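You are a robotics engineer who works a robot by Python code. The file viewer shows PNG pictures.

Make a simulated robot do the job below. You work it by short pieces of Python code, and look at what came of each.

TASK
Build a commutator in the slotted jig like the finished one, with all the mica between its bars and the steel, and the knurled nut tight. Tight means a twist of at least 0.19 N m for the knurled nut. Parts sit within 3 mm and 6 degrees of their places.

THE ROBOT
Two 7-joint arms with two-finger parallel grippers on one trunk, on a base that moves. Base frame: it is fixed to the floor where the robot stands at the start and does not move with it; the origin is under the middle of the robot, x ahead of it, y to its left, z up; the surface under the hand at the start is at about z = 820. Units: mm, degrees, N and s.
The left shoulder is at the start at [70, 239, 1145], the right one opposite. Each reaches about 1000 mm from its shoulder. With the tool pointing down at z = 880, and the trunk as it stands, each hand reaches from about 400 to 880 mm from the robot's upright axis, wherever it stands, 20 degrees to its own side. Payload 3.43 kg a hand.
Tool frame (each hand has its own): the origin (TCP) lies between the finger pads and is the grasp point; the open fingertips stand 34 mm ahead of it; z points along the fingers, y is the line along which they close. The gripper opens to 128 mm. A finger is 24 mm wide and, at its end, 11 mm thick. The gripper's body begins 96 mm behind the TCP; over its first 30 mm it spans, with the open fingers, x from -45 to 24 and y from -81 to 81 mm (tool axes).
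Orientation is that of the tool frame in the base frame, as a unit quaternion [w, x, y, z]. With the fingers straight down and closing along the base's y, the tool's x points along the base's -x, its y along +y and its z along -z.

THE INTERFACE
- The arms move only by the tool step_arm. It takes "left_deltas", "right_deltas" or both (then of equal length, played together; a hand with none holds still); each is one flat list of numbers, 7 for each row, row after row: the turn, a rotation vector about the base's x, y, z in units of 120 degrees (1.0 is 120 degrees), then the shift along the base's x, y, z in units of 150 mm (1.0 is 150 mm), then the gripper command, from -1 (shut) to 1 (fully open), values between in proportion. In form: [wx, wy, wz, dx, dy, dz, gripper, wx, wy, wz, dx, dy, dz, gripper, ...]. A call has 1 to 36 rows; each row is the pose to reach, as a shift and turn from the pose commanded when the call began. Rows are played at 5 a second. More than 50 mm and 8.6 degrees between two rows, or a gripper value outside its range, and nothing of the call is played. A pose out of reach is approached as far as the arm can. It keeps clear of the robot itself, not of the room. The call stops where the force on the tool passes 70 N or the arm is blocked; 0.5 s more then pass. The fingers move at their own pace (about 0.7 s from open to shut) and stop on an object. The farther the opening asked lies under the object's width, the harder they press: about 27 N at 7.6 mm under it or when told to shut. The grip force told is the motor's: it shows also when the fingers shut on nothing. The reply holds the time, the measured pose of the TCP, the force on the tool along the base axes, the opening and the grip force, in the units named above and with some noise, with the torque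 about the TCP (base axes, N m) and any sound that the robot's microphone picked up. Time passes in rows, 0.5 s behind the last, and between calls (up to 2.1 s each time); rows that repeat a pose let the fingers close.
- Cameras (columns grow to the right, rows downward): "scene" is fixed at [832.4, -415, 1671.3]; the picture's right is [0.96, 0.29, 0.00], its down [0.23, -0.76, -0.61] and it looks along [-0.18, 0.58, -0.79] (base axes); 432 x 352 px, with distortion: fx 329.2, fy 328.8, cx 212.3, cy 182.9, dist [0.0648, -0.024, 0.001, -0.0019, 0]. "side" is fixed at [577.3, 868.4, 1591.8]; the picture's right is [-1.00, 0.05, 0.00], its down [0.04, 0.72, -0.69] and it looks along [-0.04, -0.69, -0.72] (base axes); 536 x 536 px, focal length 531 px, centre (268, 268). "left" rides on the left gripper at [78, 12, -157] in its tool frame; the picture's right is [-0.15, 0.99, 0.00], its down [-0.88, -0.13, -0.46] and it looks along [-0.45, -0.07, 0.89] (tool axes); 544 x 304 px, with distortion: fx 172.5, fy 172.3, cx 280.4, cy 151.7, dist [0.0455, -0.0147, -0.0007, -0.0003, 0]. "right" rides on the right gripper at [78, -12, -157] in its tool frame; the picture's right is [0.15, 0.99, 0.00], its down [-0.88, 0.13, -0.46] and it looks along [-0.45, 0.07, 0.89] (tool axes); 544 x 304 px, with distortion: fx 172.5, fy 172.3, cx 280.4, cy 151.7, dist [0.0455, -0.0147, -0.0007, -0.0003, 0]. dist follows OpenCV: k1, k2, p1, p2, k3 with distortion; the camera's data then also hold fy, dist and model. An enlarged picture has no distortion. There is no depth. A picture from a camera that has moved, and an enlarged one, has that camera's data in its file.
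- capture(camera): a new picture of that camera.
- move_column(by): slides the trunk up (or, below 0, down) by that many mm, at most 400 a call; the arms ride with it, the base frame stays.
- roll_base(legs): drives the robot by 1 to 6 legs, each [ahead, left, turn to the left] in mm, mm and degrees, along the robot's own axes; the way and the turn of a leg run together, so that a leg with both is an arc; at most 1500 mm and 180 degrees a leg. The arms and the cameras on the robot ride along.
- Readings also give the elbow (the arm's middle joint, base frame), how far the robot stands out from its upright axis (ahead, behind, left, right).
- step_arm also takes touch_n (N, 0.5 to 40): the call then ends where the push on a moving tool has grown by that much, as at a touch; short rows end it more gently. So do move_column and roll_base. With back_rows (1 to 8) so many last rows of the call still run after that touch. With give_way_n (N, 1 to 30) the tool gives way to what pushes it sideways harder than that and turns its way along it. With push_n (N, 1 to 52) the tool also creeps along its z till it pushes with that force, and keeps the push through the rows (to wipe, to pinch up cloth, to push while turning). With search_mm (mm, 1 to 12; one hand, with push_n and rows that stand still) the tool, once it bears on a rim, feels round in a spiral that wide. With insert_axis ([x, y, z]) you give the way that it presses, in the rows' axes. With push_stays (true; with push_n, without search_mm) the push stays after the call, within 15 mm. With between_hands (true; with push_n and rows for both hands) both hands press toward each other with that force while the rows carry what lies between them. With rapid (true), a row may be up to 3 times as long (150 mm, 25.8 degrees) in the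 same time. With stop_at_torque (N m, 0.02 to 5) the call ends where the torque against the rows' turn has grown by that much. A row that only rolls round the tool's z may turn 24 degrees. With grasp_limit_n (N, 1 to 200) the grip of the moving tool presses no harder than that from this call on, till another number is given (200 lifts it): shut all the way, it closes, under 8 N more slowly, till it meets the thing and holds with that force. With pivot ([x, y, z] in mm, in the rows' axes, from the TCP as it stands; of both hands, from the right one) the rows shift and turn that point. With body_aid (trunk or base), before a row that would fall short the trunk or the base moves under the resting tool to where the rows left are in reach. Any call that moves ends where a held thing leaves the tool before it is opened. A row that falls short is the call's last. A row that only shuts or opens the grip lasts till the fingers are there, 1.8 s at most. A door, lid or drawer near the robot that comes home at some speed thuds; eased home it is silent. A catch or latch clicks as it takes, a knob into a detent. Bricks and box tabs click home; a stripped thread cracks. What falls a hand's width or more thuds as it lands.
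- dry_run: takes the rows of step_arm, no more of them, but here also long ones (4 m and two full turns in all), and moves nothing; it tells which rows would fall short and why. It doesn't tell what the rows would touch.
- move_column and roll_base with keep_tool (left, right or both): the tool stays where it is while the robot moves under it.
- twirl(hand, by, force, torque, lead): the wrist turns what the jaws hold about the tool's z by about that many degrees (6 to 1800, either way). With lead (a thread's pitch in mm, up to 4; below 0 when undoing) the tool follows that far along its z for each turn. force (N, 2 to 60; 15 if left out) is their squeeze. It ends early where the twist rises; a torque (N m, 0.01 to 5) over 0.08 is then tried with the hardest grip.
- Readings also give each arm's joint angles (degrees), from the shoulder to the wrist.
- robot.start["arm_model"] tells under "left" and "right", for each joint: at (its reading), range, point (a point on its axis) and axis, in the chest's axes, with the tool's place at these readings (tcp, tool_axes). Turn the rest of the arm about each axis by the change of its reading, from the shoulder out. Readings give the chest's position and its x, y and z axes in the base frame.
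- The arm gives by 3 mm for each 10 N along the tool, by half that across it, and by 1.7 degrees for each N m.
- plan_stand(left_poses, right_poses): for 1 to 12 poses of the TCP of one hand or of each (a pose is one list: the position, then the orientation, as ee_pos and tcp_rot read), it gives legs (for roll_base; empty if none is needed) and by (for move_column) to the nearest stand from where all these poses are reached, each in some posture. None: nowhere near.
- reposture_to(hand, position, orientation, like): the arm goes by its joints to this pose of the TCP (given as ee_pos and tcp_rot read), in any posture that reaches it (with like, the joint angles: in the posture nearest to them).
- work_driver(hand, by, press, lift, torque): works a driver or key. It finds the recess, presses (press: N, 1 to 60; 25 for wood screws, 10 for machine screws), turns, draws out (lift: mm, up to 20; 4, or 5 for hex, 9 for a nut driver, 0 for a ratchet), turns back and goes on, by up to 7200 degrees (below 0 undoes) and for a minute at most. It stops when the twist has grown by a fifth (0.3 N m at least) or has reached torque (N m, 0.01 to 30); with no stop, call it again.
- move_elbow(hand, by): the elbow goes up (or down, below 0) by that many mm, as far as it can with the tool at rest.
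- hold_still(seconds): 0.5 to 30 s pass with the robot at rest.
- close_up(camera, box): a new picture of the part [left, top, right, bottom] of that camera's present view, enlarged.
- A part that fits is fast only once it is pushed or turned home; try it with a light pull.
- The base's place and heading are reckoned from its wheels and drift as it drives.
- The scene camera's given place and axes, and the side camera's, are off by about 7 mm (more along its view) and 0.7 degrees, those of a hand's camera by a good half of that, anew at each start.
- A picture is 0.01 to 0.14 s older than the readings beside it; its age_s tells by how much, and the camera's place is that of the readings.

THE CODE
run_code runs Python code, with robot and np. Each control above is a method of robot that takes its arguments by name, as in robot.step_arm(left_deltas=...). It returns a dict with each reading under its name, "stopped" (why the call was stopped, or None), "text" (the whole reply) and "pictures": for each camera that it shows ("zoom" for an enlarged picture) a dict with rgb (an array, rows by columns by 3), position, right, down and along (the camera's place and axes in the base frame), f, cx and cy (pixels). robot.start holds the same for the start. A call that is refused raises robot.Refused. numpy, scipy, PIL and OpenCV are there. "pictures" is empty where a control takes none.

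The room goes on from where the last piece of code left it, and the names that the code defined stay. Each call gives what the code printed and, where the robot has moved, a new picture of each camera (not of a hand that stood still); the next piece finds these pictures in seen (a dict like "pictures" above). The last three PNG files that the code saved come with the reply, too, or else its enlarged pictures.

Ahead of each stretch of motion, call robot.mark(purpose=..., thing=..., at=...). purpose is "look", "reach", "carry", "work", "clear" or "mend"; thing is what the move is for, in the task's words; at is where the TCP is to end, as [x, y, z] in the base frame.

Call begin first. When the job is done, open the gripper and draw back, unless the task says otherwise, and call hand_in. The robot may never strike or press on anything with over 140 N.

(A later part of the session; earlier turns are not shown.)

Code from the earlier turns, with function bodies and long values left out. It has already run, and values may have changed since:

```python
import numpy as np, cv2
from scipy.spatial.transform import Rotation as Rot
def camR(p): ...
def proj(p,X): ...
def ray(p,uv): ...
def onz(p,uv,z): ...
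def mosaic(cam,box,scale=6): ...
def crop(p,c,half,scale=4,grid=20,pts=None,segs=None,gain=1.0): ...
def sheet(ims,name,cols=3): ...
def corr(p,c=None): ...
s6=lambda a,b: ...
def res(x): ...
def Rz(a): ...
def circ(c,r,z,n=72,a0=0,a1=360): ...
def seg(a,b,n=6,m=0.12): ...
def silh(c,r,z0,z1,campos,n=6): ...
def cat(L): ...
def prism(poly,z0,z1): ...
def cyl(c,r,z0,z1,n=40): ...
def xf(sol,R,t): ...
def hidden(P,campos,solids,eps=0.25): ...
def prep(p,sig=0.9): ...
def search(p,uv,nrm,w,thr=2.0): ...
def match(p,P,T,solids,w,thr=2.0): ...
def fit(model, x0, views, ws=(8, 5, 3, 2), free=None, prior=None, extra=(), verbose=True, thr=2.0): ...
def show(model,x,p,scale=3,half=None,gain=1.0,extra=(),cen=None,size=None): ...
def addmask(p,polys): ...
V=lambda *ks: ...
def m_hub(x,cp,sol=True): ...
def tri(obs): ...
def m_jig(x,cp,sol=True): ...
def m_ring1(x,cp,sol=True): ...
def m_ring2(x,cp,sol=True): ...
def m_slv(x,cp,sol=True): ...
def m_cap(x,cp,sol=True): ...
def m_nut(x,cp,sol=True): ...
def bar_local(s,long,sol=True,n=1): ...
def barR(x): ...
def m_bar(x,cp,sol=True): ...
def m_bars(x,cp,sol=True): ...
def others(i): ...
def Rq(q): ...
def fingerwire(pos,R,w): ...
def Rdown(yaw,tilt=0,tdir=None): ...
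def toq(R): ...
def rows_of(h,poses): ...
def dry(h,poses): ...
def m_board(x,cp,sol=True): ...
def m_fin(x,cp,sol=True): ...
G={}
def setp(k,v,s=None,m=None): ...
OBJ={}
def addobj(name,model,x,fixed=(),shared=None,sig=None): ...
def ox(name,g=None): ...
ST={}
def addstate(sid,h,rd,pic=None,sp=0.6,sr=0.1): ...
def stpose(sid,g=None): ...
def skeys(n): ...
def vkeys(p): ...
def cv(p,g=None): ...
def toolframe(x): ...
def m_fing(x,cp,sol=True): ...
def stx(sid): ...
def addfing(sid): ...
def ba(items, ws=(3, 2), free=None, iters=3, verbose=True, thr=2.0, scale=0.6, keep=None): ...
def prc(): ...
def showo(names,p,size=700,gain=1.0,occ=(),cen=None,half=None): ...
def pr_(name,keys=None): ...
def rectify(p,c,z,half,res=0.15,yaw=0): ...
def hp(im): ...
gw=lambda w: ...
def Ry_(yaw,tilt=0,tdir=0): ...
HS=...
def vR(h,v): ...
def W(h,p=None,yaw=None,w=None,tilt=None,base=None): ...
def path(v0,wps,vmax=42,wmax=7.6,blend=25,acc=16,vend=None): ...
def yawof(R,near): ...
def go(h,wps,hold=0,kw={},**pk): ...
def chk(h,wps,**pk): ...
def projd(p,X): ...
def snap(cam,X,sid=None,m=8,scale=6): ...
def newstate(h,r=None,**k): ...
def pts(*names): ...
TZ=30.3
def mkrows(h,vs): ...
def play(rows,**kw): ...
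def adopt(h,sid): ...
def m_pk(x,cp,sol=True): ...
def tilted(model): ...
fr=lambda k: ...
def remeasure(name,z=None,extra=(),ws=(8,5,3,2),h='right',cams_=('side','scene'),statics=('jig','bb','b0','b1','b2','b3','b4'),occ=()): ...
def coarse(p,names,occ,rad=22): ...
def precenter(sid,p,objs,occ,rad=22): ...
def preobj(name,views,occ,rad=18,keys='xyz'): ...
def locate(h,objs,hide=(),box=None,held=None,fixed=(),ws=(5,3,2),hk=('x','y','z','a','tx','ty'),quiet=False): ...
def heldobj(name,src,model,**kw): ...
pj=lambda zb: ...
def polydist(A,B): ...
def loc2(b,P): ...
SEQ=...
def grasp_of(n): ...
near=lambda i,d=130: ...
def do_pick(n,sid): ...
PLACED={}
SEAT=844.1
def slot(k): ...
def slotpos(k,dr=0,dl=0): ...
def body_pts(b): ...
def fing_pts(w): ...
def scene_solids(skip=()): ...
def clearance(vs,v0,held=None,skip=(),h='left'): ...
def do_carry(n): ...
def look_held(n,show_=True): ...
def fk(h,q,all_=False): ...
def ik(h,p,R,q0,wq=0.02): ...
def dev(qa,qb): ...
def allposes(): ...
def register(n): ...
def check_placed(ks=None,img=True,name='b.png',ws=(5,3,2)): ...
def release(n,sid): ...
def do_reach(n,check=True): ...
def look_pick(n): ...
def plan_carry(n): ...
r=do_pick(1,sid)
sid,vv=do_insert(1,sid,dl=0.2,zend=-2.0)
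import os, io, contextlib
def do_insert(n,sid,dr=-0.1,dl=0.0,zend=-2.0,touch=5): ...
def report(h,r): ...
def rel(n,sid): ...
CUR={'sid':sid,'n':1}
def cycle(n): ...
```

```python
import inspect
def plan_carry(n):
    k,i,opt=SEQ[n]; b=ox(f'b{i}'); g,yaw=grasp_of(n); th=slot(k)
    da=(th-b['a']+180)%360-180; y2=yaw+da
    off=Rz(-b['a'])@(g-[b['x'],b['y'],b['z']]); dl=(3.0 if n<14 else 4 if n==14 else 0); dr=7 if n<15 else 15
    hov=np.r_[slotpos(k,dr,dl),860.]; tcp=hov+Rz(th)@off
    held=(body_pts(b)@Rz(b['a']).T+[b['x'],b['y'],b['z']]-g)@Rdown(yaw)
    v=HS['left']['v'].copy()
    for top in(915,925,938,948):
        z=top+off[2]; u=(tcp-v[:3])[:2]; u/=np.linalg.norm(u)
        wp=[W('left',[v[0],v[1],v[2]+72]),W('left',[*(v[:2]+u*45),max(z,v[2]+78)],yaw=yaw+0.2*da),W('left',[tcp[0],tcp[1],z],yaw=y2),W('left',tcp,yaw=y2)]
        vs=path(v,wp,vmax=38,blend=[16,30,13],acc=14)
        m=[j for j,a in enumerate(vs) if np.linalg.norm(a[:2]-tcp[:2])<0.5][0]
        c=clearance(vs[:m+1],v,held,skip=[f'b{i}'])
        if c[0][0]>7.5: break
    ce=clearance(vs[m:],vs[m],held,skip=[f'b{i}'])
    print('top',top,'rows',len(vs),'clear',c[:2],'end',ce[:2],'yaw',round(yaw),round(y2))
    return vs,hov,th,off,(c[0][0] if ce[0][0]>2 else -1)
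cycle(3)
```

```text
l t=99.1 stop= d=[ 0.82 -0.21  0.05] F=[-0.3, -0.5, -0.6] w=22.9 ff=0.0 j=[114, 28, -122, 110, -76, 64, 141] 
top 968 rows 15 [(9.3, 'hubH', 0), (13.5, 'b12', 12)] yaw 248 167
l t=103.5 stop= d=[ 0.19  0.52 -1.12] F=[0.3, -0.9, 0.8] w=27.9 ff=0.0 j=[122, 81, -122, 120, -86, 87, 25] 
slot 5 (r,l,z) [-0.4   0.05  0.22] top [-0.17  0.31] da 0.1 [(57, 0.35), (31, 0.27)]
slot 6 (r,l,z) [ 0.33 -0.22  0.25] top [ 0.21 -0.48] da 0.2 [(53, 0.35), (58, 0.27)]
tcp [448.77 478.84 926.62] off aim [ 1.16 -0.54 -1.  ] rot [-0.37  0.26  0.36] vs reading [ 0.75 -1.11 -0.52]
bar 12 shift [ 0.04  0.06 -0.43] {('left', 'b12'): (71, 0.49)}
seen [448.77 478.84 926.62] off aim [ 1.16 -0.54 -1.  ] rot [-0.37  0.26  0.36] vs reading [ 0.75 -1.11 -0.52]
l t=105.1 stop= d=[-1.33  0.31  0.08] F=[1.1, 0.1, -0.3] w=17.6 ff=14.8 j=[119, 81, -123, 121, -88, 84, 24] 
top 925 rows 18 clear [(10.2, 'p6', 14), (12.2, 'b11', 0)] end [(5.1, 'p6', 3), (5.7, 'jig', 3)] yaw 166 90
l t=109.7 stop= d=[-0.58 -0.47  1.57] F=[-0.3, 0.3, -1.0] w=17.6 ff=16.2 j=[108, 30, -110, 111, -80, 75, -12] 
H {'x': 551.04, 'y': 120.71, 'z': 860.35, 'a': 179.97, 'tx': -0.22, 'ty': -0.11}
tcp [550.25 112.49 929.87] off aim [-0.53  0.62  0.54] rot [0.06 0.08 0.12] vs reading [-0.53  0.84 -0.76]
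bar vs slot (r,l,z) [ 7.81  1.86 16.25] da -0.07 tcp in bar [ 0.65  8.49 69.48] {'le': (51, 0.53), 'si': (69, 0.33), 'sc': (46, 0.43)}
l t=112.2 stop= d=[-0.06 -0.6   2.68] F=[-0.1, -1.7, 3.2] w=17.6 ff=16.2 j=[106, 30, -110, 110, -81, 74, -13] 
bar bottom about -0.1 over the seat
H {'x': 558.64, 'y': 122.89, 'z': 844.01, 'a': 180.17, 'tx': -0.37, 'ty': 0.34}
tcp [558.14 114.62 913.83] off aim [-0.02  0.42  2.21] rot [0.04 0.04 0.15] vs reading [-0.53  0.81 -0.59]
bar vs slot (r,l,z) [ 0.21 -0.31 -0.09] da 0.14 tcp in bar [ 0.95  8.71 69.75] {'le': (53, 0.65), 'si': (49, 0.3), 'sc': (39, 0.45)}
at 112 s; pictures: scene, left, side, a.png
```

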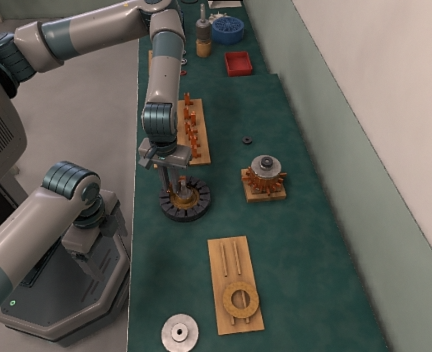

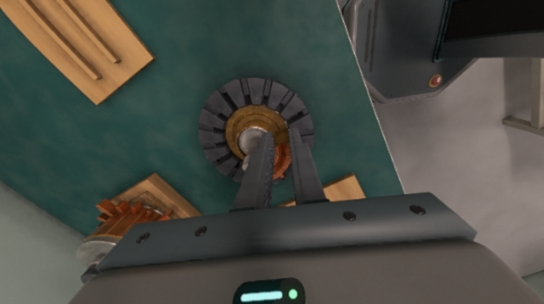

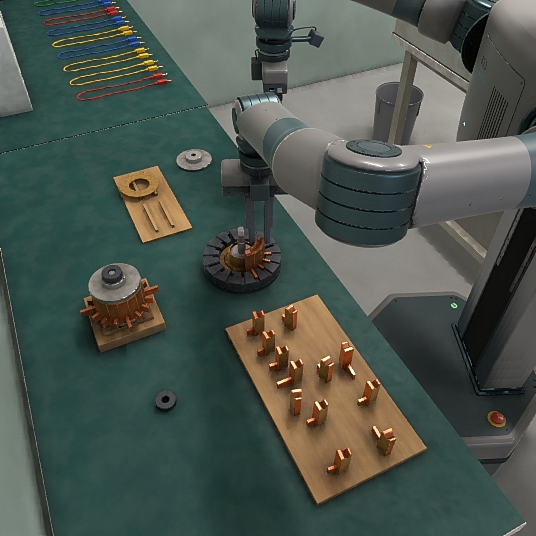

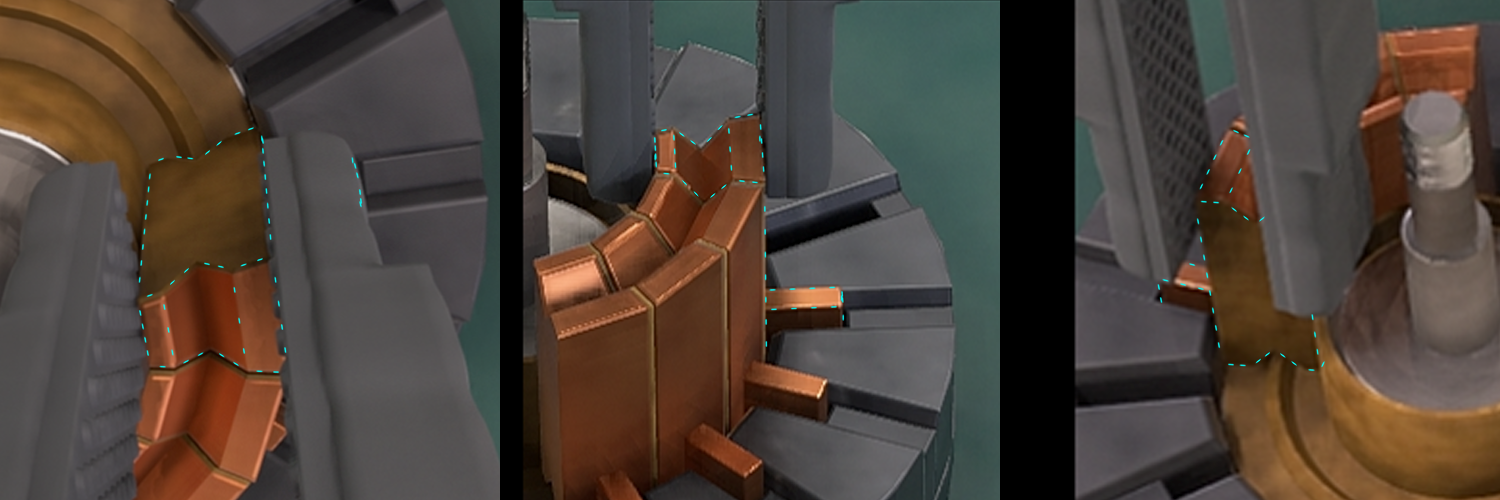

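```python
cycle(4)
```

```text
l t=113.8 stop= d=[-0.16 -0.7   2.78] F=[-0.3, 0.5, -0.1] w=24.5 ff=0.1 j=[106, 30, -110, 110, -81, 74, -13] 
top 955 rows 14 [(9.2, 'hubH', 0), (13.5, 'b8', 11)] yaw 90 20
l t=117.7 stop= d=[-0.49  1.44  0.58] F=[0.4, -0.8, 0.1] w=27.7 ff=0.1 j=[110, 74, -109, 134, -86, 86, -101] 
slot 6 (r,l,z) [ 0.32 -0.19  0.25] top [ 0.24 -0.6 ] da 0.1 [(53, 0.24), (36, 0.23)]
slot 7 (r,l,z) [ 0.05 -0.42  0.29] top [-0.08 -0.22] da 0.1 [(50, 0.28), (66, 0.29)]
tcp [419.1  369.11 927.54] off aim [ 1.11  0.15 -0.08] rot [-0.08  0.03  0.05] vs reading [ 0.09  0.38 -0.89]
bar 8 shift [-0.1   0.02 -0.14] {('left', 'b8'): (75, 0.35)}
seen [419.1  369.11 927.54] off aim [ 1.11  0.15 -0.08] rot [-0.08  0.03  0.05] vs reading [ 0.09  0.38 -0.89]
l t=119.4 stop= d=[-1.09  0.3  -0.62] F=[0.7, -0.4, 0.0] w=17.5 ff=16.0 j=[109, 74, -113, 134, -89, 83, -100] 
top 915 rows 19 clear [(10.9, 'p7', 15), (13.7, 'p6', 15)] end [(4.9, 'p7', 1), (5.7, 'jig', 3)] yaw 20 113
l t=124.1 stop= d=[0.1  0.25 0.77] F=[0.1, 0.2, -0.6] w=17.6 ff=15.9 j=[109, 27, -112, 109, -78, 73, 10] 
H {'x': 555.32, 'y': 104.38, 'z': 860.35, 'a': 202.3, 'tx': -0.22, 'ty': 0.03}
tcp [557.56  96.93 929.18] off aim [-0.54  0.37 -0.15] rot [ 0.17 -0.07  0.13] vs reading [-0.89  0.32 -1.19]
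bar vs slot (r,l,z) [ 7.64  2.4  16.25] da -0.23 tcp in bar [ 0.89  7.98 68.8 ] {'le': (62, 0.42), 'si': (56, 0.31), 'sc': (63, 0.38)}
l t=126.5 stop= d=[-0.95  0.13  2.47] F=[-0.8, -1.0, 1.3] w=17.6 ff=16.8 j=[108, 27, -113, 108, -79, 72, 9] 
bar bottom about -0.7 over the seat
H {'x': 561.29, 'y': 109.8, 'z': 844.16, 'a': 202.51, 'tx': -0.37, 'ty': 0.2}
tcp [563.68 102.45 913.18] off aim [-0.17  0.48  2.25] rot [ 0.1  -0.12  0.08] vs reading [-0.01  0.47 -0.3 ]
bar vs slot (r,l,z) [ 0.05 -0.31  0.06] da -0.03 tcp in bar [ 1.01  8.02 68.98] {'le': (59, 0.41), 'si': (37, 0.28), 'sc': (62, 0.44)}
at 127 s; pictures: scene, left, side, a.png
```

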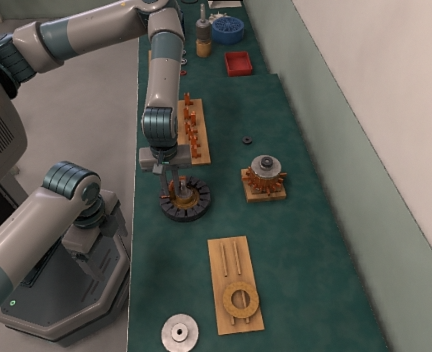

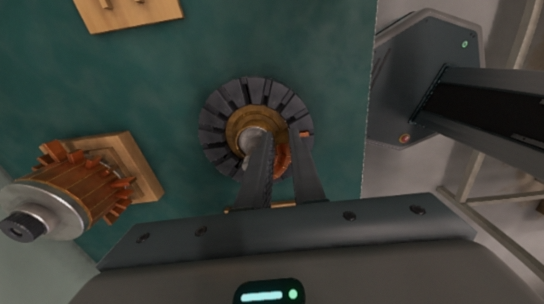

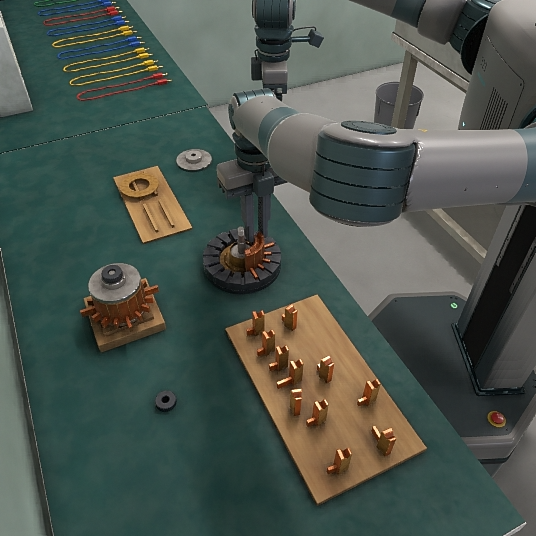

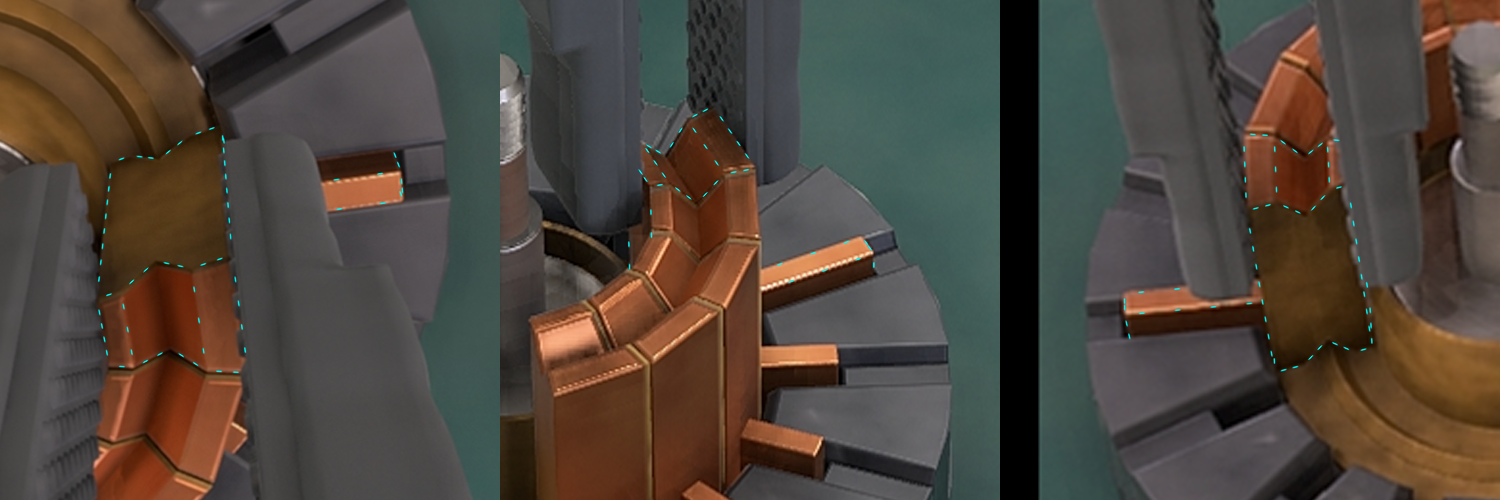

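```python
cycle(5); print(); cycle(6)
```

```text
l t=127.2 stop= d=[-1.15 -0.07  0.47] F=[1.1, -0.8, -0.1] w=22.8 ff=0.0 j=[108, 27, -113, 108, -79, 71, 9] 
top 978 rows 15 [(6.1, 'hubH', 0), (13.5, 'b10', 12)] yaw 113 186
l t=131.3 stop= d=[-0.95  0.36  1.18] F=[0.6, -0.6, -0.7] w=27.8 ff=0.1 j=[118, 70, -122, 110, -83, 82, 43] 
slot 7 (r,l,z) [-0.02 -0.27  0.2 ] top [-0.08 -0.13] da -0.1 [(46, 0.36), (50, 0.36)]
slot 8 (r,l,z) [-0.04 -0.36  0.28] top [ 0.03 -0.23] da 0.0 [(45, 0.27), (73, 0.29)]
tcp [521.16 456.48 928.11] off aim [-0.59 -0.16  0.49] rot [ 0.04  0.14 -0.03] vs reading [ 0.42 -0.04 -1.53]
bar 10 shift [ 0.23  0.02 -0.69] {('left', 'b10'): (73, 0.49)}
seen [521.16 456.48 928.11] off aim [-0.59 -0.16  0.49] rot [ 0.04  0.14 -0.03] vs reading [ 0.42 -0.04 -1.53]
l t=133.5 stop= d=[-0.28 -0.86 -0.12] F=[0.6, -0.2, 0.3] w=17.7 ff=16.3 j=[116, 70, -122, 110, -85, 79, 42] 
top 915 rows 17 clear [(9.6, 'p8', 13), (12.6, 'p7', 13)] end [(5.0, 'p8', 1), (5.7, 'jig', 3)] yaw 185 135
l t=138.2 stop= d=[ 1.68 -1.1   0.17] F=[-0.7, -0.1, -1.6] w=17.7 ff=16.6 j=[107, 25, -110, 106, -78, 74, 31] 
H {'x': 566.1, 'y': 91.62, 'z': 860.68, 'a': 225.17, 'tx': 0.3, 'ty': -0.46}
tcp [570.48  85.37 929.24] off aim [-0.24  0.17 -0.09] rot [0.24 0.07 0.16] vs reading [-1.48  1.39 -0.56]
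bar vs slot (r,l,z) [ 6.79  2.9  16.58] da 0.13 tcp in bar [ 0.71  7.64 68.55] {'le': (65, 0.35), 'si': (44, 0.37), 'sc': (60, 0.36)}
l t=140.7 stop= d=[0.69 0.32 2.74] F=[1.5, 0.2, 3.7] w=17.7 ff=16.0 j=[107, 26, -112, 106, -79, 73, 31] 
bar bottom about 0.2 over the seat
H {'x': 568.87, 'y': 98.96, 'z': 844.01, 'a': 224.85, 'tx': -0.01, 'ty': -0.76}
tcp [573.29  92.66 913.25] off aim [-0.12  0.48  2.59] rot [0.18 0.01 0.11] vs reading [-1.08  0.58  0.  ]
bar vs slot (r,l,z) [-0.36 -0.33 -0.09] da -0.19 tcp in bar [ 0.67  8.24 69.18] {'le': (63, 0.49), 'si': (27, 0.64), 'sc': (51, 0.45)}

l t=141.7 stop= d=[-0.31  0.82  2.74] F=[-0.3, 0.0, -0.2] w=22.5 ff=0.2 j=[107, 26, -112, 106, -79, 73, 31] 
top 978 rows 15 [(6.1, 'hubH', 0), (13.5, 'b7', 12)] yaw 135 210
l t=146.1 stop= d=[ 0.61  0.88 -0.52] F=[0.0, -0.2, 0.0] w=27.9 ff=0.1 j=[120, 71, -123, 124, -84, 82, 80] 
slot 8 (r,l,z) [ 0.03 -0.38  0.22] top [0.03 0.02] da -0.1 [(45, 0.37), (51, 0.24)]
slot 9 (r,l,z) [-0.34 -0.35  0.35] top [-0.22 -0.26] da 0.3 [(37, 0.16), (74, 0.26)]
tcp [466.42 403.33 927.79] off aim [0.53 0.02 0.17] rot [-0.03  0.2   0.17] vs reading [-0.1  -0.39  0.01]
bar 7 shift [ 0.02 -0.01 -0.36] {('left', 'b7'): (73, 0.51)}
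seen [466.42 403.33 927.79] off aim [0.53 0.02 0.17] rot [-0.03  0.2   0.17] vs reading [-0.1  -0.39  0.01]
l t=148.5 stop= d=[-0.32  0.33  0.28] F=[0.7, -0.4, 0.3] w=17.6 ff=16.3 j=[117, 71, -123, 124, -87, 79, 80] 
top 915 rows 16 clear [(10.5, 'p9', 12), (11.7, 'hubH', 11)] end [(4.9, 'p9', 1), (5.7, 'jig', 3)] yaw 210 158
l t=152.6 stop= d=[-0.03 -1.54 -0.83] F=[0.1, 0.5, -0.7] w=17.6 ff=16.7 j=[107, 24, -110, 102, -77, 74, 52] 
H {'x': 580.14, 'y': 81.68, 'z': 860.15, 'a': 247.54, 'tx': -0.42, 'ty': -0.4}
tcp [586.05  78.43 928.77] off aim [-0.67 -1.11 -0.56] rot [ 0.01 -0.02  0.3 ] vs reading [-1.06  0.83 -0.04]
bar vs slot (r,l,z) [ 8.61  3.79 16.05] da 0.0 tcp in bar [ 1.04  7.34 68.55] {'le': (61, 0.53), 'si': (33, 0.36), 'sc': (51, 0.34)}
l t=155.1 stop= d=[0.79 1.14 1.69] F=[1.5, -0.8, 1.1] w=17.6 ff=16.1 j=[106, 25, -111, 103, -79, 73, 52] 
bar bottom about -0.4 over the seat
H {'x': 580.36, 'y': 91.89, 'z': 844.94, 'a': 246.75, 'tx': -0.31, 'ty': -0.32}
tcp [585.92  88.84 912.92] off aim [-0.09  0.98  2.2 ] rot [-0.05 -0.06  0.35] vs reading [-0.87  0.83 -0.42]
bar vs slot (r,l,z) [-0.91  0.1   0.84] da -0.78 tcp in bar [ 0.79  6.81 67.93] {'le': (61, 0.44), 'si': (14, 0.73), 'sc': (43, 0.34)}
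at 155 s; pictures: scene, left, side, a.png
```

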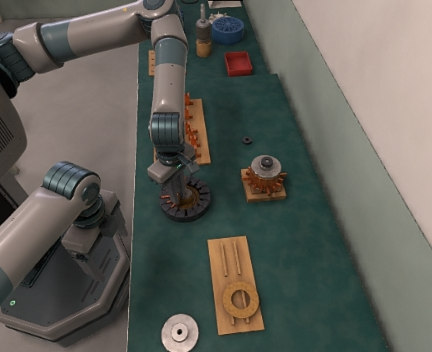

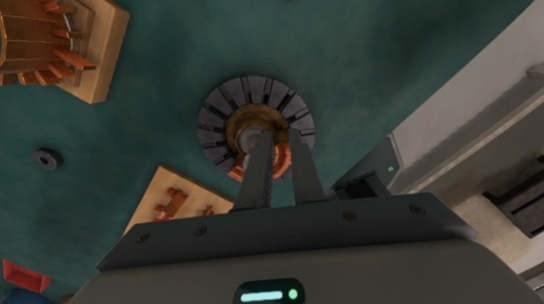

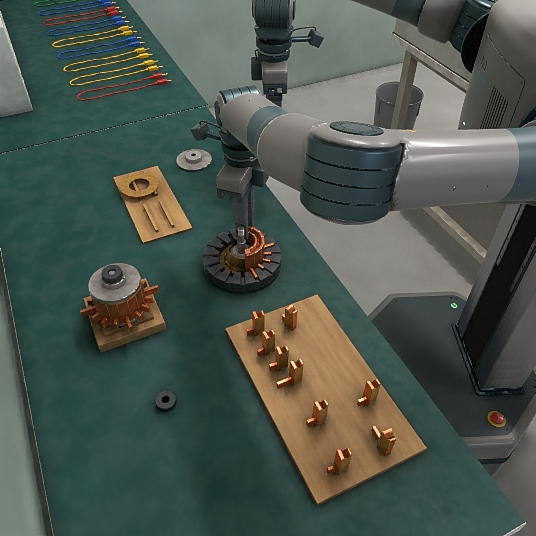

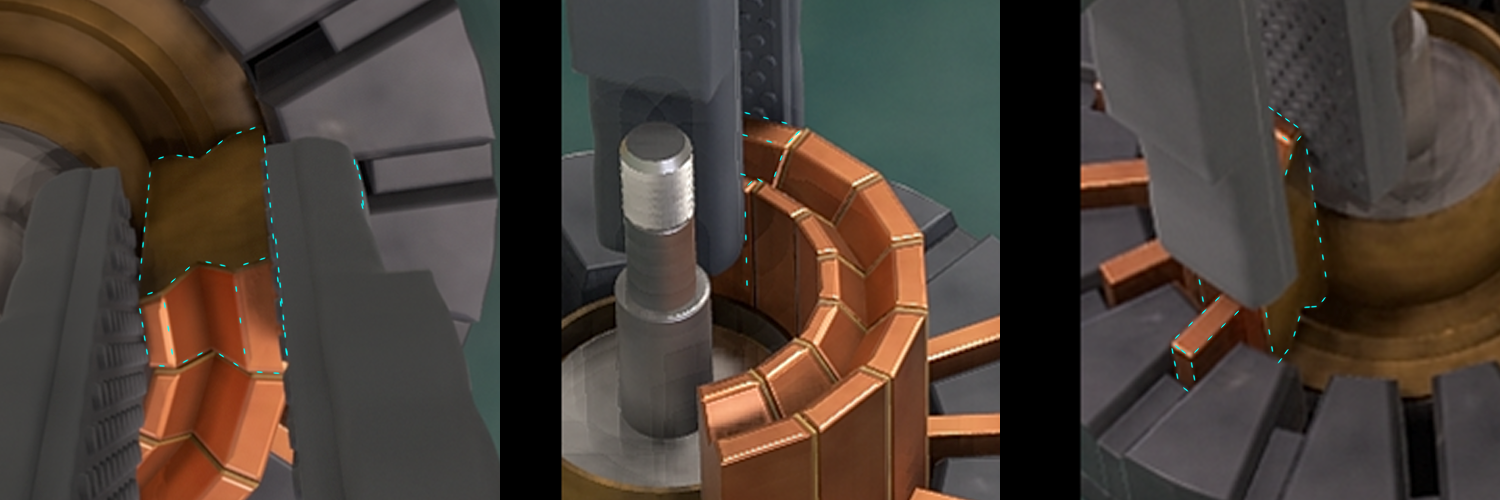

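```python
def grasp_of(n):
    k,i,opt=SEQ[n]; b=ox(f'b{i}'); yo=(7.5 if opt==1 else 8.3) if n<14 else 0.; dep=10.5 if n<14 else 6.0
    yaw=b['a']+90 if opt==1 else (b['a']-90)%360
    return np.array([*loc2(b,[((b['xi']+b['xo'])/2,yo)])[0],b['z']+b['H']-dep+TZ]),yaw
cycle(7); print(); cycle(8)
```

```text
l t=155.9 stop= d=[0.09 0.74 1.49] F=[0.2, 0.0, -0.7] w=22.9 ff=0.0 j=[106, 25, -111, 103, -79, 73, 52] 
top 978 rows 13 [(4.3, 'hubH', 0), (13.5, 'b1', 10)] yaw 158 219
l t=159.5 stop= d=[0.94 1.35 0.28] F=[-0.1, -0.5, -0.7] w=27.8 ff=0.1 j=[117, 53, -122, 120, -81, 74, 101] 
slot 9 (r,l,z) [-0.37 -0.45 -0.05] top [-0.23 -0.44] da -0.1 [(15, 0.39), (59, 0.28)]
slot 10 (r,l,z) [-0.68 -0.08  0.42] top [-0.92  0.11] da -0.2 [(18, 0.31), (73, 0.29)]
tcp [515.77 296.16 927.85] off aim [0.9  1.21 0.23] rot [-0.05  0.26  0.35] vs reading [ 0.18  0.21 -0.32]
bar 1 shift [ 0.12  0.04 -0.66] {('left', 'b1'): (71, 0.5)}
seen [515.77 296.16 927.85] off aim [0.9  1.21 0.23] rot [-0.05  0.26  0.35] vs reading [ 0.18  0.21 -0.32]
l t=161.9 stop= d=[ 0.47 -0.41 -0.52] F=[-0.8, 0.1, -0.4] w=17.7 ff=15.8 j=[115, 52, -123, 120, -84, 72, 101] 
top 938 rows 14 clear [(8.5, 'p10', 10), (10.9, 'hubH', 9)] end [(4.6, 'p10', 1), (5.7, 'jig', 3)] yaw 218 180
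l t=166.1 stop= d=[-0.28 -0.13  1.17] F=[-0.6, -0.2, -1.6] w=17.7 ff=16.4 j=[108, 22, -112, 98, -75, 74, 71] 
H {'x': 595.67, 'y': 81.17, 'z': 860.95, 'a': 270.01, 'tx': 0.12, 'ty': -0.05}
tcp [603.1   79.86 929.97] off aim [-1.18 -0.57  0.64] rot [0.27 0.31 0.01] vs reading [-1.32  0.39 -1.16]
bar vs slot (r,l,z) [ 7.33  2.7  16.85] da -0.02 tcp in bar [ 1.17  7.48 69.02] {'le': (61, 0.52), 'si': (30, 0.24), 'sc': (33, 0.21)}
l t=169.2 stop=stopped in row 11 (left hand): the force on the tool changed by as much as was asked; the  d=[0.25 1.11 1.88] F=[0.0, -0.3, -0.1] w=17.7 ff=16.2 j=[107, 24, -113, 100, -77, 72, 71] 
bar bottom about -1.3 over the seat
H {'x': 593.37, 'y': 88.86, 'z': 844.48, 'a': 270.26, 'tx': 0.09, 'ty': -0.02}
tcp [600.94  87.59 913.65] off aim [ 0.14 -0.81  0.65] rot [0.15 0.37 0.03] vs reading [ 0.26  0.03 -0.09]
bar vs slot (r,l,z) [-0.36  0.4   0.38] da 0.22 tcp in bar [ 1.2   7.59 69.16] {'le': (63, 0.41), 'si': (9, 0.32), 'sc': (24, 0.29)}

l t=170.4 stop= d=[-0.34  0.71 -0.55] F=[-0.3, 0.8, -0.5] w=23.0 ff=0.0 j=[107, 23, -113, 99, -77, 73, 71] 
top 978 rows 17 [(4.0, 'hubH', 0), (13.5, 'b14', 14)] yaw 180 200
l t=175.0 stop= d=[ 0.04 -0.36 -0.82] F=[-0.1, -0.7, 0.7] w=28.0 ff=0.1 j=[121, 93, -116, 122, -89, 94, 50] 
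slot 10 (r,l,z) [-0.7  -0.57  0.41] top [-0.83  0.32] da 0.5 [(31, 0.25), (58, 0.35)]
slot 11 (r,l,z) [-0.31  0.21  0.33] top [-0.48  0.16] da -0.1 [(21, 0.11), (72, 0.32)]
tcp [396.3  529.2  927.21] off aim [ 1.23 -1.36 -0.41] rot [-0.09  0.15 -0.02] vs reading [ 1.25 -0.56  0.17]
bar 14 shift [ 0.03 -0.08 -0.44] {('left', 'b14'): (73, 0.57)}
seen [396.3  529.2  927.21] off aim [ 1.23 -1.36 -0.41] rot [-0.09  0.15 -0.02] vs reading [ 1.25 -0.56  0.17]
l t=176.6 stop= d=[ 0.09  1.39 -1.22] F=[0.3, 0.6, 1.2] w=17.7 ff=16.2 j=[118, 93, -118, 122, -91, 91, 49] 
top 938 rows 21 clear [(11.0, 'p11', 17), (12.2, 'hubH', 16)] end [(4.6, 'p11', 3), (5.7, 'jig', 3)] yaw 199 203
l t=182.0 stop= d=[ 0.35  2.02 -1.13] F=[-0.3, -0.2, -2.0] w=17.7 ff=16.8 j=[108, 23, -113, 96, -75, 73, 90] 
H {'x': 609.92, 'y': 87.8, 'z': 858.76, 'a': 292.25, 'tx': 0.58, 'ty': -0.63}
tcp [618.1   89.63 928.53] off aim [-1.45  1.65 -0.8 ] rot [ 0.2   0.1  -0.27] vs reading [-0.76 -0.15  0.32]
bar vs slot (r,l,z) [ 4.55  2.33 14.66] da -0.29 tcp in bar [ 1.04  9.25 69.65] {'le': (67, 0.41), 'si': (19, 0.22), 'sc': (45, 0.34)}
l t=184.5 stop= d=[0.99 0.21 1.43] F=[-0.5, 0.4, 2.1] w=17.7 ff=16.3 j=[107, 23, -113, 97, -76, 72, 91] 
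bar bottom about -0.3 over the seat
H {'x': 606.31, 'y': 90.78, 'z': 844.23, 'a': 292.26, 'tx': 0.56, 'ty': -0.95}
tcp [614.36  92.62 914.39] off aim [ 0.05 -0.47  2.52] rot [ 0.22 -0.03 -0.33] vs reading [-0.73  0.1   1.12]
bar vs slot (r,l,z) [0.41 0.14 0.13] da -0.28 tcp in bar [ 1.16  9.48 69.99] {'le': (58, 0.31), 'si': (5, 0.38), 'sc': (35, 0.5)}
at 185 s; pictures: scene, left, side, a.png
```

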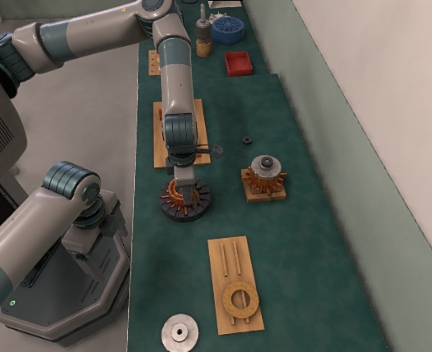

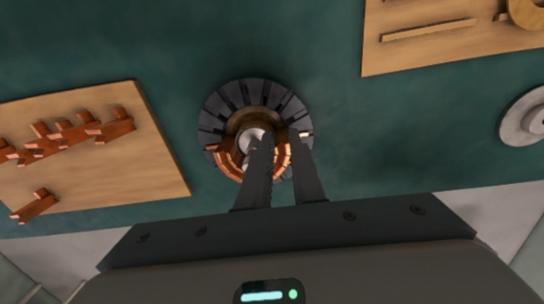

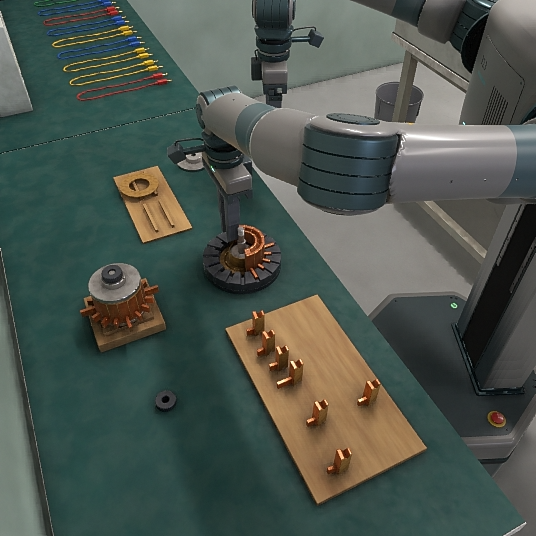

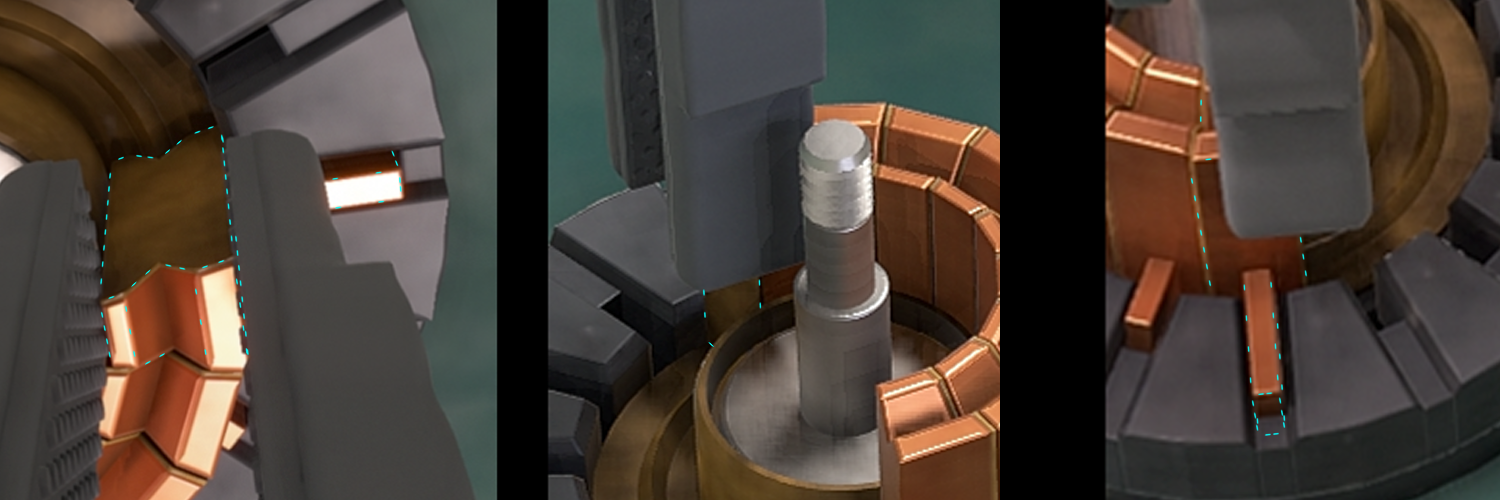

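```python
def do_reach(n,check=True):
    k,i,opt=SEQ[n]; g,yaw=grasp_of(n); v=HS['left']['v'].copy(); hv=g+[0,0,24 if n<14 else 19]
    u=(hv-v[:3])[:2]; u/=np.linalg.norm(u); da=yaw-v[3]
    for top in(955,968,978,988,998):
        wp=[W('left',[v[0],v[1],top]),W('left',[*(v[:2]+u*70),top+2],yaw=v[3]+0.25*da,w=28),W('left',hv+[0,0,18],yaw=yaw,w=28),W('left',hv,yaw=yaw,w=28)]
        vs=path(v,wp,vmax=40,blend=[14,30,12],acc=14)
        m=[j for j,a in enumerate(vs) if np.linalg.norm(a[:2]-v[:2])>0.3][0]; m=max(m,1)
        c=clearance(vs[m:],vs[m-1])
        if c[0][0]>6: break
    t=robot.dry_run(left_deltas=mkrows('left',vs))['text']; print('top',top,'rows',len(vs),c[:2],'yaw',round(v[3]),round(yaw))
    if 'every row' not in t or c[0][0]<5: print(t); return None
    robot.mark(purpose='reach',thing='long-lug bar' if OBJ[f'b{i}']['x']['long'] else 'bar',at=[float(a) for a in g])
    r=play({'left':vs+[vs[-1]]})
    if check: check_placed(list(PLACED)[-2:])
    return look_pick(n)
cycle(9); print(); cycle(10)
```

```text
l t=185.2 stop= d=[ 0.99 -0.69  1.63] F=[-0.8, -0.1, -0.7] w=22.7 ff=0.0 j=[107, 23, -113, 97, -76, 72, 91] 
top 988 rows 19 [(7.2, 'hubH', 0), (13.5, 'b15', 16)] yaw 203 107
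l t=190.4 stop= d=[ 0.87  0.54 -0.02] F=[-0.2, 0.4, 0.2] w=27.9 ff=0.1 j=[112, 86, -110, 110, -88, 91, -49] 
slot 11 (r,l,z) [-0.16  0.18  0.34] top [-0.47  0.1 ] da 0.1 [(14, 0.17), (60, 0.41)]
slot 12 (r,l,z) [0.55 0.04 0.24] top [0.35 0.04] da 0.1 [(46, 0.31), (65, 0.36)]
tcp [455.75 557.61 927.98] off aim [ 2.12 -0.95  0.36] rot [0.19 0.   0.03] vs reading [ 0.48 -1.28  0.3 ]
bar 15 shift [ 0.    0.   -0.18] {('left', 'b15'): (77, 0.22)}
seen [455.75 557.61 927.98] off aim [ 2.12 -0.95  0.36] rot [0.19 0.   0.03] vs reading [ 0.48 -1.28  0.3 ]
l t=192.7 stop= d=[-0.76  0.54  0.08] F=[-0.2, 0.4, 1.2] w=17.7 ff=16.8 j=[110, 86, -111, 111, -90, 88, -49] 
top 938 rows 20 clear [(13.0, 'hubH', 15), (15.1, 'p12', 16)] end [(4.8, 'p12', 3), (5.7, 'jig', 3)] yaw 107 45
l t=198.0 stop= d=[-2.51  0.47  1.07] F=[0.9, 0.1, -1.1] w=17.7 ff=16.5 j=[103, 25, -105, 95, -79, 79, -68] 
H {'x': 622.17, 'y': 95.57, 'z': 860.08, 'a': 315.03, 'tx': -0.48, 'ty': -0.67}
tcp [627.87 100.49 929.49] off aim [-2.34  0.26  0.16] rot [ 0.07 -0.12  0.24] vs reading [-0.52  0.01 -0.96]
bar vs slot (r,l,z) [ 5.67  1.52 15.98] da -0.0 tcp in bar [ 1.54  7.67 69.38] {'le': (68, 0.48), 'si': (39, 0.41), 'sc': (66, 0.28)}
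l t=200.5 stop= d=[-0.32 -0.6   0.88] F=[0.5, -1.1, 3.4] w=17.7 ff=15.9 j=[102, 26, -106, 96, -81, 78, -67] 
bar bottom about -2.1 over the seat
H {'x': 617.56, 'y': 98.52, 'z': 844.29, 'a': 315.14, 'tx': -0.53, 'ty': -0.7}
tcp [623.25 103.49 913.65] off aim [ 0.43 -0.1   2.13] rot [ 0.1  -0.1   0.25] vs reading [-0.25  0.9   0.41]
bar vs slot (r,l,z) [0.33 0.35 0.19] da 0.1 tcp in bar [ 1.58  7.69 69.33] {'le': (44, 0.33), 'si': (25, 0.3), 'sc': (48, 0.32)}

l t=201.5 stop= d=[-0.22 -0.9   0.88] F=[0.0, 0.7, 0.0] w=22.8 ff=0.0 j=[102, 26, -106, 96, -81, 78, -67] 
top 988 rows 16 [(6.4, 'hubH', 0), (13.5, 'b11', 13)] yaw 45 113
l t=205.9 stop= d=[ 1.5   1.12 -0.52] F=[0.4, 0.1, 0.4] w=27.5 ff=0.1 j=[114, 78, -114, 116, -86, 87, -31] 
slot 12 (r,l,z) [ 0.51 -0.4   0.24] top [ 0.37 -0.02] da 0.7 [(31, 0.24), (68, 0.44)]
slot 13 (r,l,z) [0.13 0.22 0.29] top [-0.04  0.38] da 0.6 [(58, 0.24), (65, 0.35)]
tcp [477.7  480.38 927.49] off aim [ 2.1  -0.7  -0.13] rot [-0.09 -0.1  -0.2 ] vs reading [ 0.37 -0.74 -0.04]
bar 11 shift [ 0.04  0.04 -0.18] {('left', 'b11'): (77, 0.32)}
seen [477.7  480.38 927.49] off aim [ 2.1  -0.7  -0.13] rot [-0.09 -0.1  -0.2 ] vs reading [ 0.37 -0.74 -0.04]
l t=207.6 stop= d=[-0.46  1.17  0.08] F=[0.6, 0.1, -0.3] w=17.7 ff=13.2 j=[112, 78, -115, 116, -88, 85, -31] 
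top 925 rows 17 clear [(14.7, 'p13', 13), (15.8, 'hubH', 12)] end [(4.4, 'p13', 3), (5.7, 'jig', 3)] yaw 113 68
l t=212.1 stop= d=[-1.64  1.81  0.07] F=[-0.4, 0.2, -1.2] w=17.8 ff=16.2 j=[103, 27, -107, 94, -79, 78, -47] 
H {'x': 630.65, 'y': 110.69, 'z': 859.14, 'a': 337.46, 'tx': -0.12, 'ty': -0.22}
tcp [634.43 117.23 928.56] off aim [-1.51  1.04 -0.77] rot [ 0.1  -0.16  0.14] vs reading [-0.88 -0.2  -0.57]
bar vs slot (r,l,z) [ 5.29  3.39 15.04] da -0.08 tcp in bar [ 1.28  7.46 69.42] {'le': (66, 0.41), 'si': (50, 0.31), 'sc': (64, 0.32)}
l t=214.8 stop= d=[-1.11 -0.29  1.08] F=[-0.1, 0.7, 2.4] w=17.8 ff=16.4 j=[102, 27, -107, 96, -81, 78, -46] 
bar bottom about -1.5 over the seat
H {'x': 624.44, 'y': 109.91, 'z': 844.08, 'a': 337.25, 'tx': -0.06, 'ty': -0.31}
tcp [628.1  116.24 913.82] off aim [-0.11 -0.05  2.3 ] rot [ 0.16 -0.12  0.17] vs reading [-0.3   0.14  0.04]
bar vs slot (r,l,z) [-0.15  0.3  -0.02] da -0.29 tcp in bar [ 1.31  7.34 69.72] {'le': (44, 0.29), 'si': (43, 0.33), 'sc': (47, 0.46)}
at 215 s; pictures: scene, left, side, a.png
```

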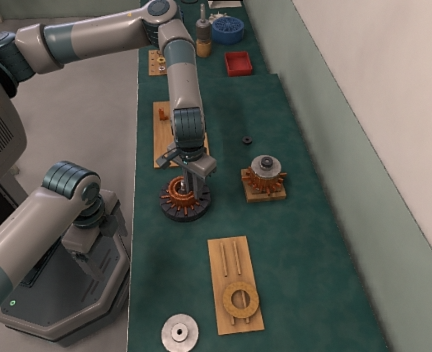

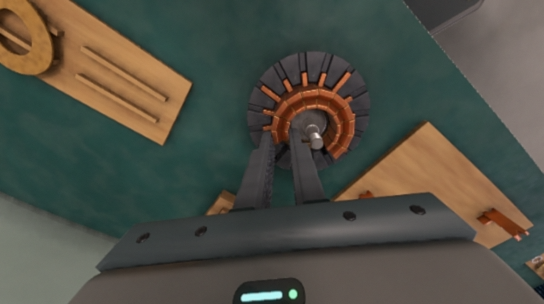

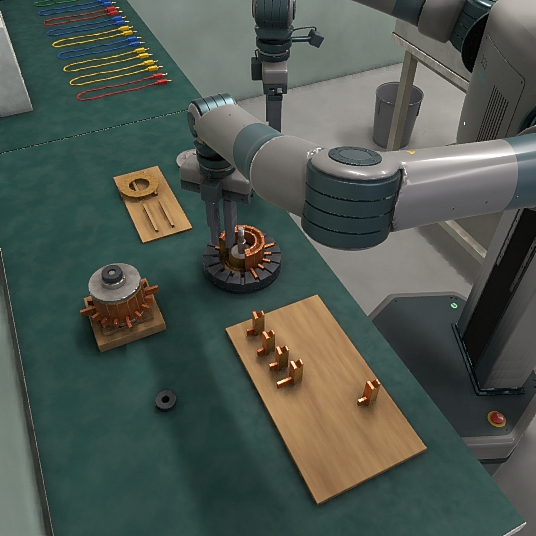

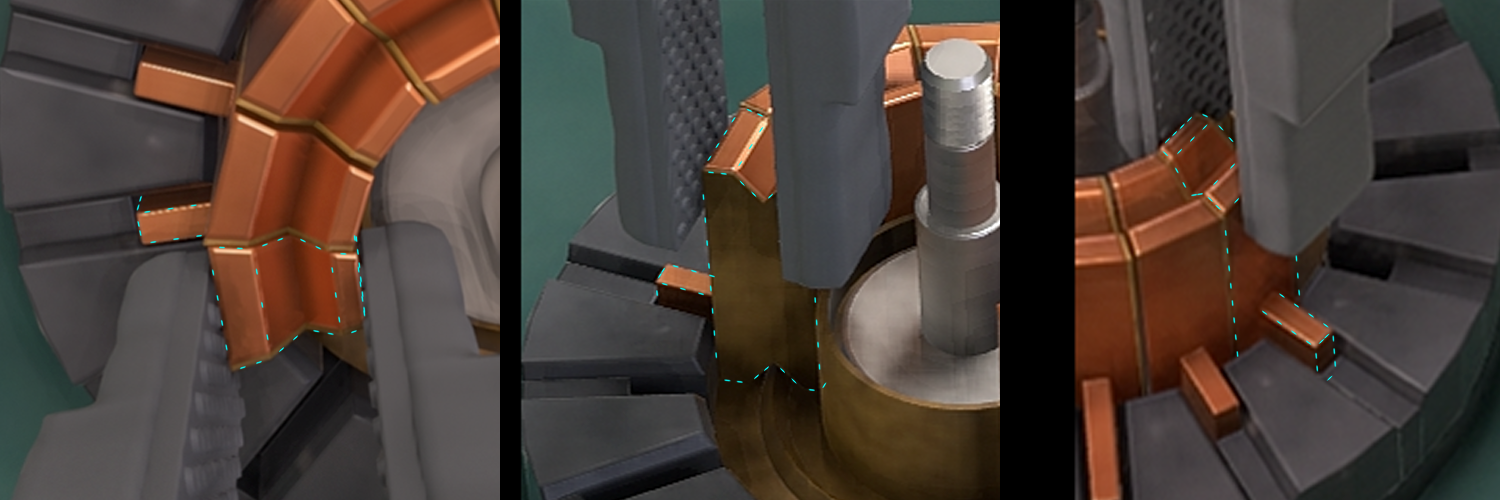

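```python
def cycle(n,dr=0.1,dl=-0.1):
    assert CUR['n']==n-1
    d,gi,e=rel(n-1,CUR['sid']); assert abs(d[2])<1.0 and np.abs(d[:2]).max()<1.2,d
    release(n-1,CUR['sid']); sid,vv=do_reach(n); CUR['sid']=sid
    for q in list(PLACED)[-2:]: o=ox(f'p{q}'); assert abs(o['z']-SEAT)<1.5 and max(abs(o['tx']),abs(o['ty']))<2.5,o
    assert np.linalg.norm(stpose(sid)[0]-HS['left']['v'][:3])<4.5 and list(ba.info.values())[0][1]<0.7
    r=do_pick(n,sid); assert 16.8<r['left_width']<18.6
    sid,vv=do_carry(n); CUR['sid']=sid; d,gi,e=rel(n,sid)
    assert gi[1]>6.6 and abs(gi[0]-1.1)<1.2 and abs(gi[2]-69.5)<2 and np.abs(e).max()<2,(gi,e)
    sid,vv=do_insert(n,sid,dr=dr,dl=dl); CUR.update(sid=sid,n=n); CUR['vv']=vv
    for f in('b.png','c.png'): os.replace(f,f[0]+'_.tmp')
cycle(11); print(); cycle(12)
```

```text
l t=215.3 stop= d=[-0.21 -1.29  1.58] F=[-0.1, -0.2, 0.2] w=22.8 ff=0.0 j=[102, 27, -107, 96, -81, 78, -46] 
top 988 rows 16 [(13.5, 'b9', 12), (24.5, 'hubH', 0)] yaw 68 113
l t=220.0 stop= d=[1.62 0.17 0.18] F=[0.3, 0.0, -0.4] w=27.8 ff=0.1 j=[114, 86, -111, 132, -87, 91, -22] 
slot 13 (r,l,z) [0.13 0.3  0.33] top [-0.03  0.34] da 0.6 [(38, 0.25), (66, 0.38)]
slot 14 (r,l,z) [-0.1   0.28  0.23] top [-0.3  0.3] da -0.2 [(66, 0.26), (59, 0.44)]
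tcp [392.57 449.4  927.74] off aim [ 1.69 -0.63  0.12] rot [-0.03 -0.01  0.18] vs reading [ 0.38 -0.15 -0.4 ]
bar 9 shift [ 0.    0.01 -0.14] {('left', 'b9'): (78, 0.29)}
seen [392.57 449.4  927.74] off aim [ 1.69 -0.63  0.12] rot [-0.03 -0.01  0.18] vs reading [ 0.38 -0.15 -0.4 ]
l t=222.2 stop= d=[-1.21  0.55  1.48] F=[0.0, -1.2, 0.8] w=17.8 ff=15.9 j=[111, 87, -112, 132, -90, 88, -22] 
top 925 rows 17 clear [(14.9, 'p14', 13), (16.8, 'p13', 13)] end [(4.5, 'p14', 3), (5.7, 'jig', 3)] yaw 113 90
l t=226.0 stop= d=[-1.82 -0.23  1.47] F=[0.1, -0.4, -1.0] w=17.8 ff=16.2 j=[104, 28, -107, 95, -79, 78, -26] 
H {'x': 632.72, 'y': 125.79, 'z': 860.29, 'a': 360.07, 'tx': 0.23, 'ty': -0.81}
tcp [633.26 133.   930.16] off aim [-1.86 -0.13  0.82] rot [ 0.17 -0.12  0.28] vs reading [-0.27  0.73 -0.42]
bar vs slot (r,l,z) [ 5.67  3.16 16.19] da 0.03 tcp in bar [ 1.54  7.49 69.82] {'le': (69, 0.45), 'si': (75, 0.46), 'sc': (66, 0.47)}
l t=228.5 stop= d=[1.29 0.06 2.64] F=[0.4, 1.6, 2.4] w=17.8 ff=16.1 j=[103, 28, -108, 96, -80, 78, -26] 
bar bottom about 0.2 over the seat
H {'x': 627.7, 'y': 122.34, 'z': 844.18, 'a': 359.68, 'tx': 0.15, 'ty': -0.39}
tcp [628.82 129.53 914.28] off aim [ 0.51 -0.21  2.31] rot [ 0.11  0.41 -0.15] vs reading [-1.28  0.35 -0.24]
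bar vs slot (r,l,z) [ 0.65 -0.28  0.08] da -0.36 tcp in bar [ 1.56  7.38 70.07] {'le': (48, 0.36), 'si': (63, 0.44), 'sc': (47, 0.59)}

l t=230.7 stop= d=[-0.21  2.46  1.94] F=[0.4, 0.2, -0.6] w=22.8 ff=0.0 j=[103, 28, -108, 96, -80, 78, -26] 
top 978 rows 13 [(6.1, 'hubH', 0), (13.5, 'b6', 10)] yaw 90 113
l t=234.6 stop= d=[ 0.57  0.78 -0.22] F=[0.5, 0.7, 0.3] w=27.7 ff=0.0 j=[110, 69, -111, 116, -85, 84, -21] 
slot 14 (r,l,z) [0.18 0.22 0.11] top [-0.21 -0.18] da -0.4 [(50, 0.34), (60, 0.43)]
slot 15 (r,l,z) [ 0.46 -0.17  0.25] top [ 0.42 -0.21] da -0.6 [(73, 0.39), (59, 0.46)]
tcp [507.06 408.   927.49] off aim [ 0.82  0.48 -0.13] rot [-0.23  0.38 -0.07] vs reading [ 0.46 -0.13 -0.42]
bar 6 shift [-0.   -0.04  0.11] {('left', 'b6'): (77, 0.36)}
seen [507.06 408.   927.49] off aim [ 0.82  0.48 -0.13] rot [-0.23  0.38 -0.07] vs reading [ 0.46 -0.13 -0.42]
l t=236.9 stop= d=[-0.71  0.13 -0.32] F=[-0.7, -0.3, -0.6] w=17.6 ff=16.4 j=[110, 68, -115, 116, -86, 81, -21] 
top 915 rows 14 clear [(12.2, 'p15', 10), (17.6, 'b5', 2)] end [(5.1, 'p15', 3), (5.7, 'jig', 3)] yaw 113 113
l t=240.8 stop= d=[ 0.02  0.74 -0.03] F=[0.0, -0.3, -1.7] w=17.6 ff=15.8 j=[105, 30, -108, 97, -78, 78, -5] 
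H {'x': 628.3, 'y': 141.36, 'z': 860.48, 'a': 22.91, 'tx': -0.1, 'ty': 0.37}
tcp [627.12 148.88 929.26] off aim [-0.76  0.41 -0.08] rot [-0.21  0.59  0.04] vs reading [-1.05  0.26 -0.59]
bar vs slot (r,l,z) [ 5.74  3.77 16.38] da 0.37 tcp in bar [ 1.38  7.45 68.78] {'le': (70, 0.62), 'si': (62, 0.55), 'sc': (70, 0.38)}
l t=243.3 stop= d=[ 1.71 -1.14  1.62] F=[-0.4, 1.1, 2.7] w=17.6 ff=16.0 j=[103, 30, -109, 97, -80, 77, -3] 
bar bottom about -1.0 over the seat
H {'x': 624.68, 'y': 135.9, 'z': 844.18, 'a': 23.06, 'tx': 0.04, 'ty': 0.27}
tcp [623.38 143.29 913.08] off aim [-0.01  0.15  2.2 ] rot [-0.17  0.58  0.04] vs reading [-1.7   0.62  0.44]
bar vs slot (r,l,z) [0.31 0.12 0.08] da 0.52 tcp in bar [ 1.42  7.48 68.89] {'le': (52, 0.65), 'si': (48, 0.49), 'sc': (53, 0.4)}
at 243 s; pictures: scene, left, side, a.png
```

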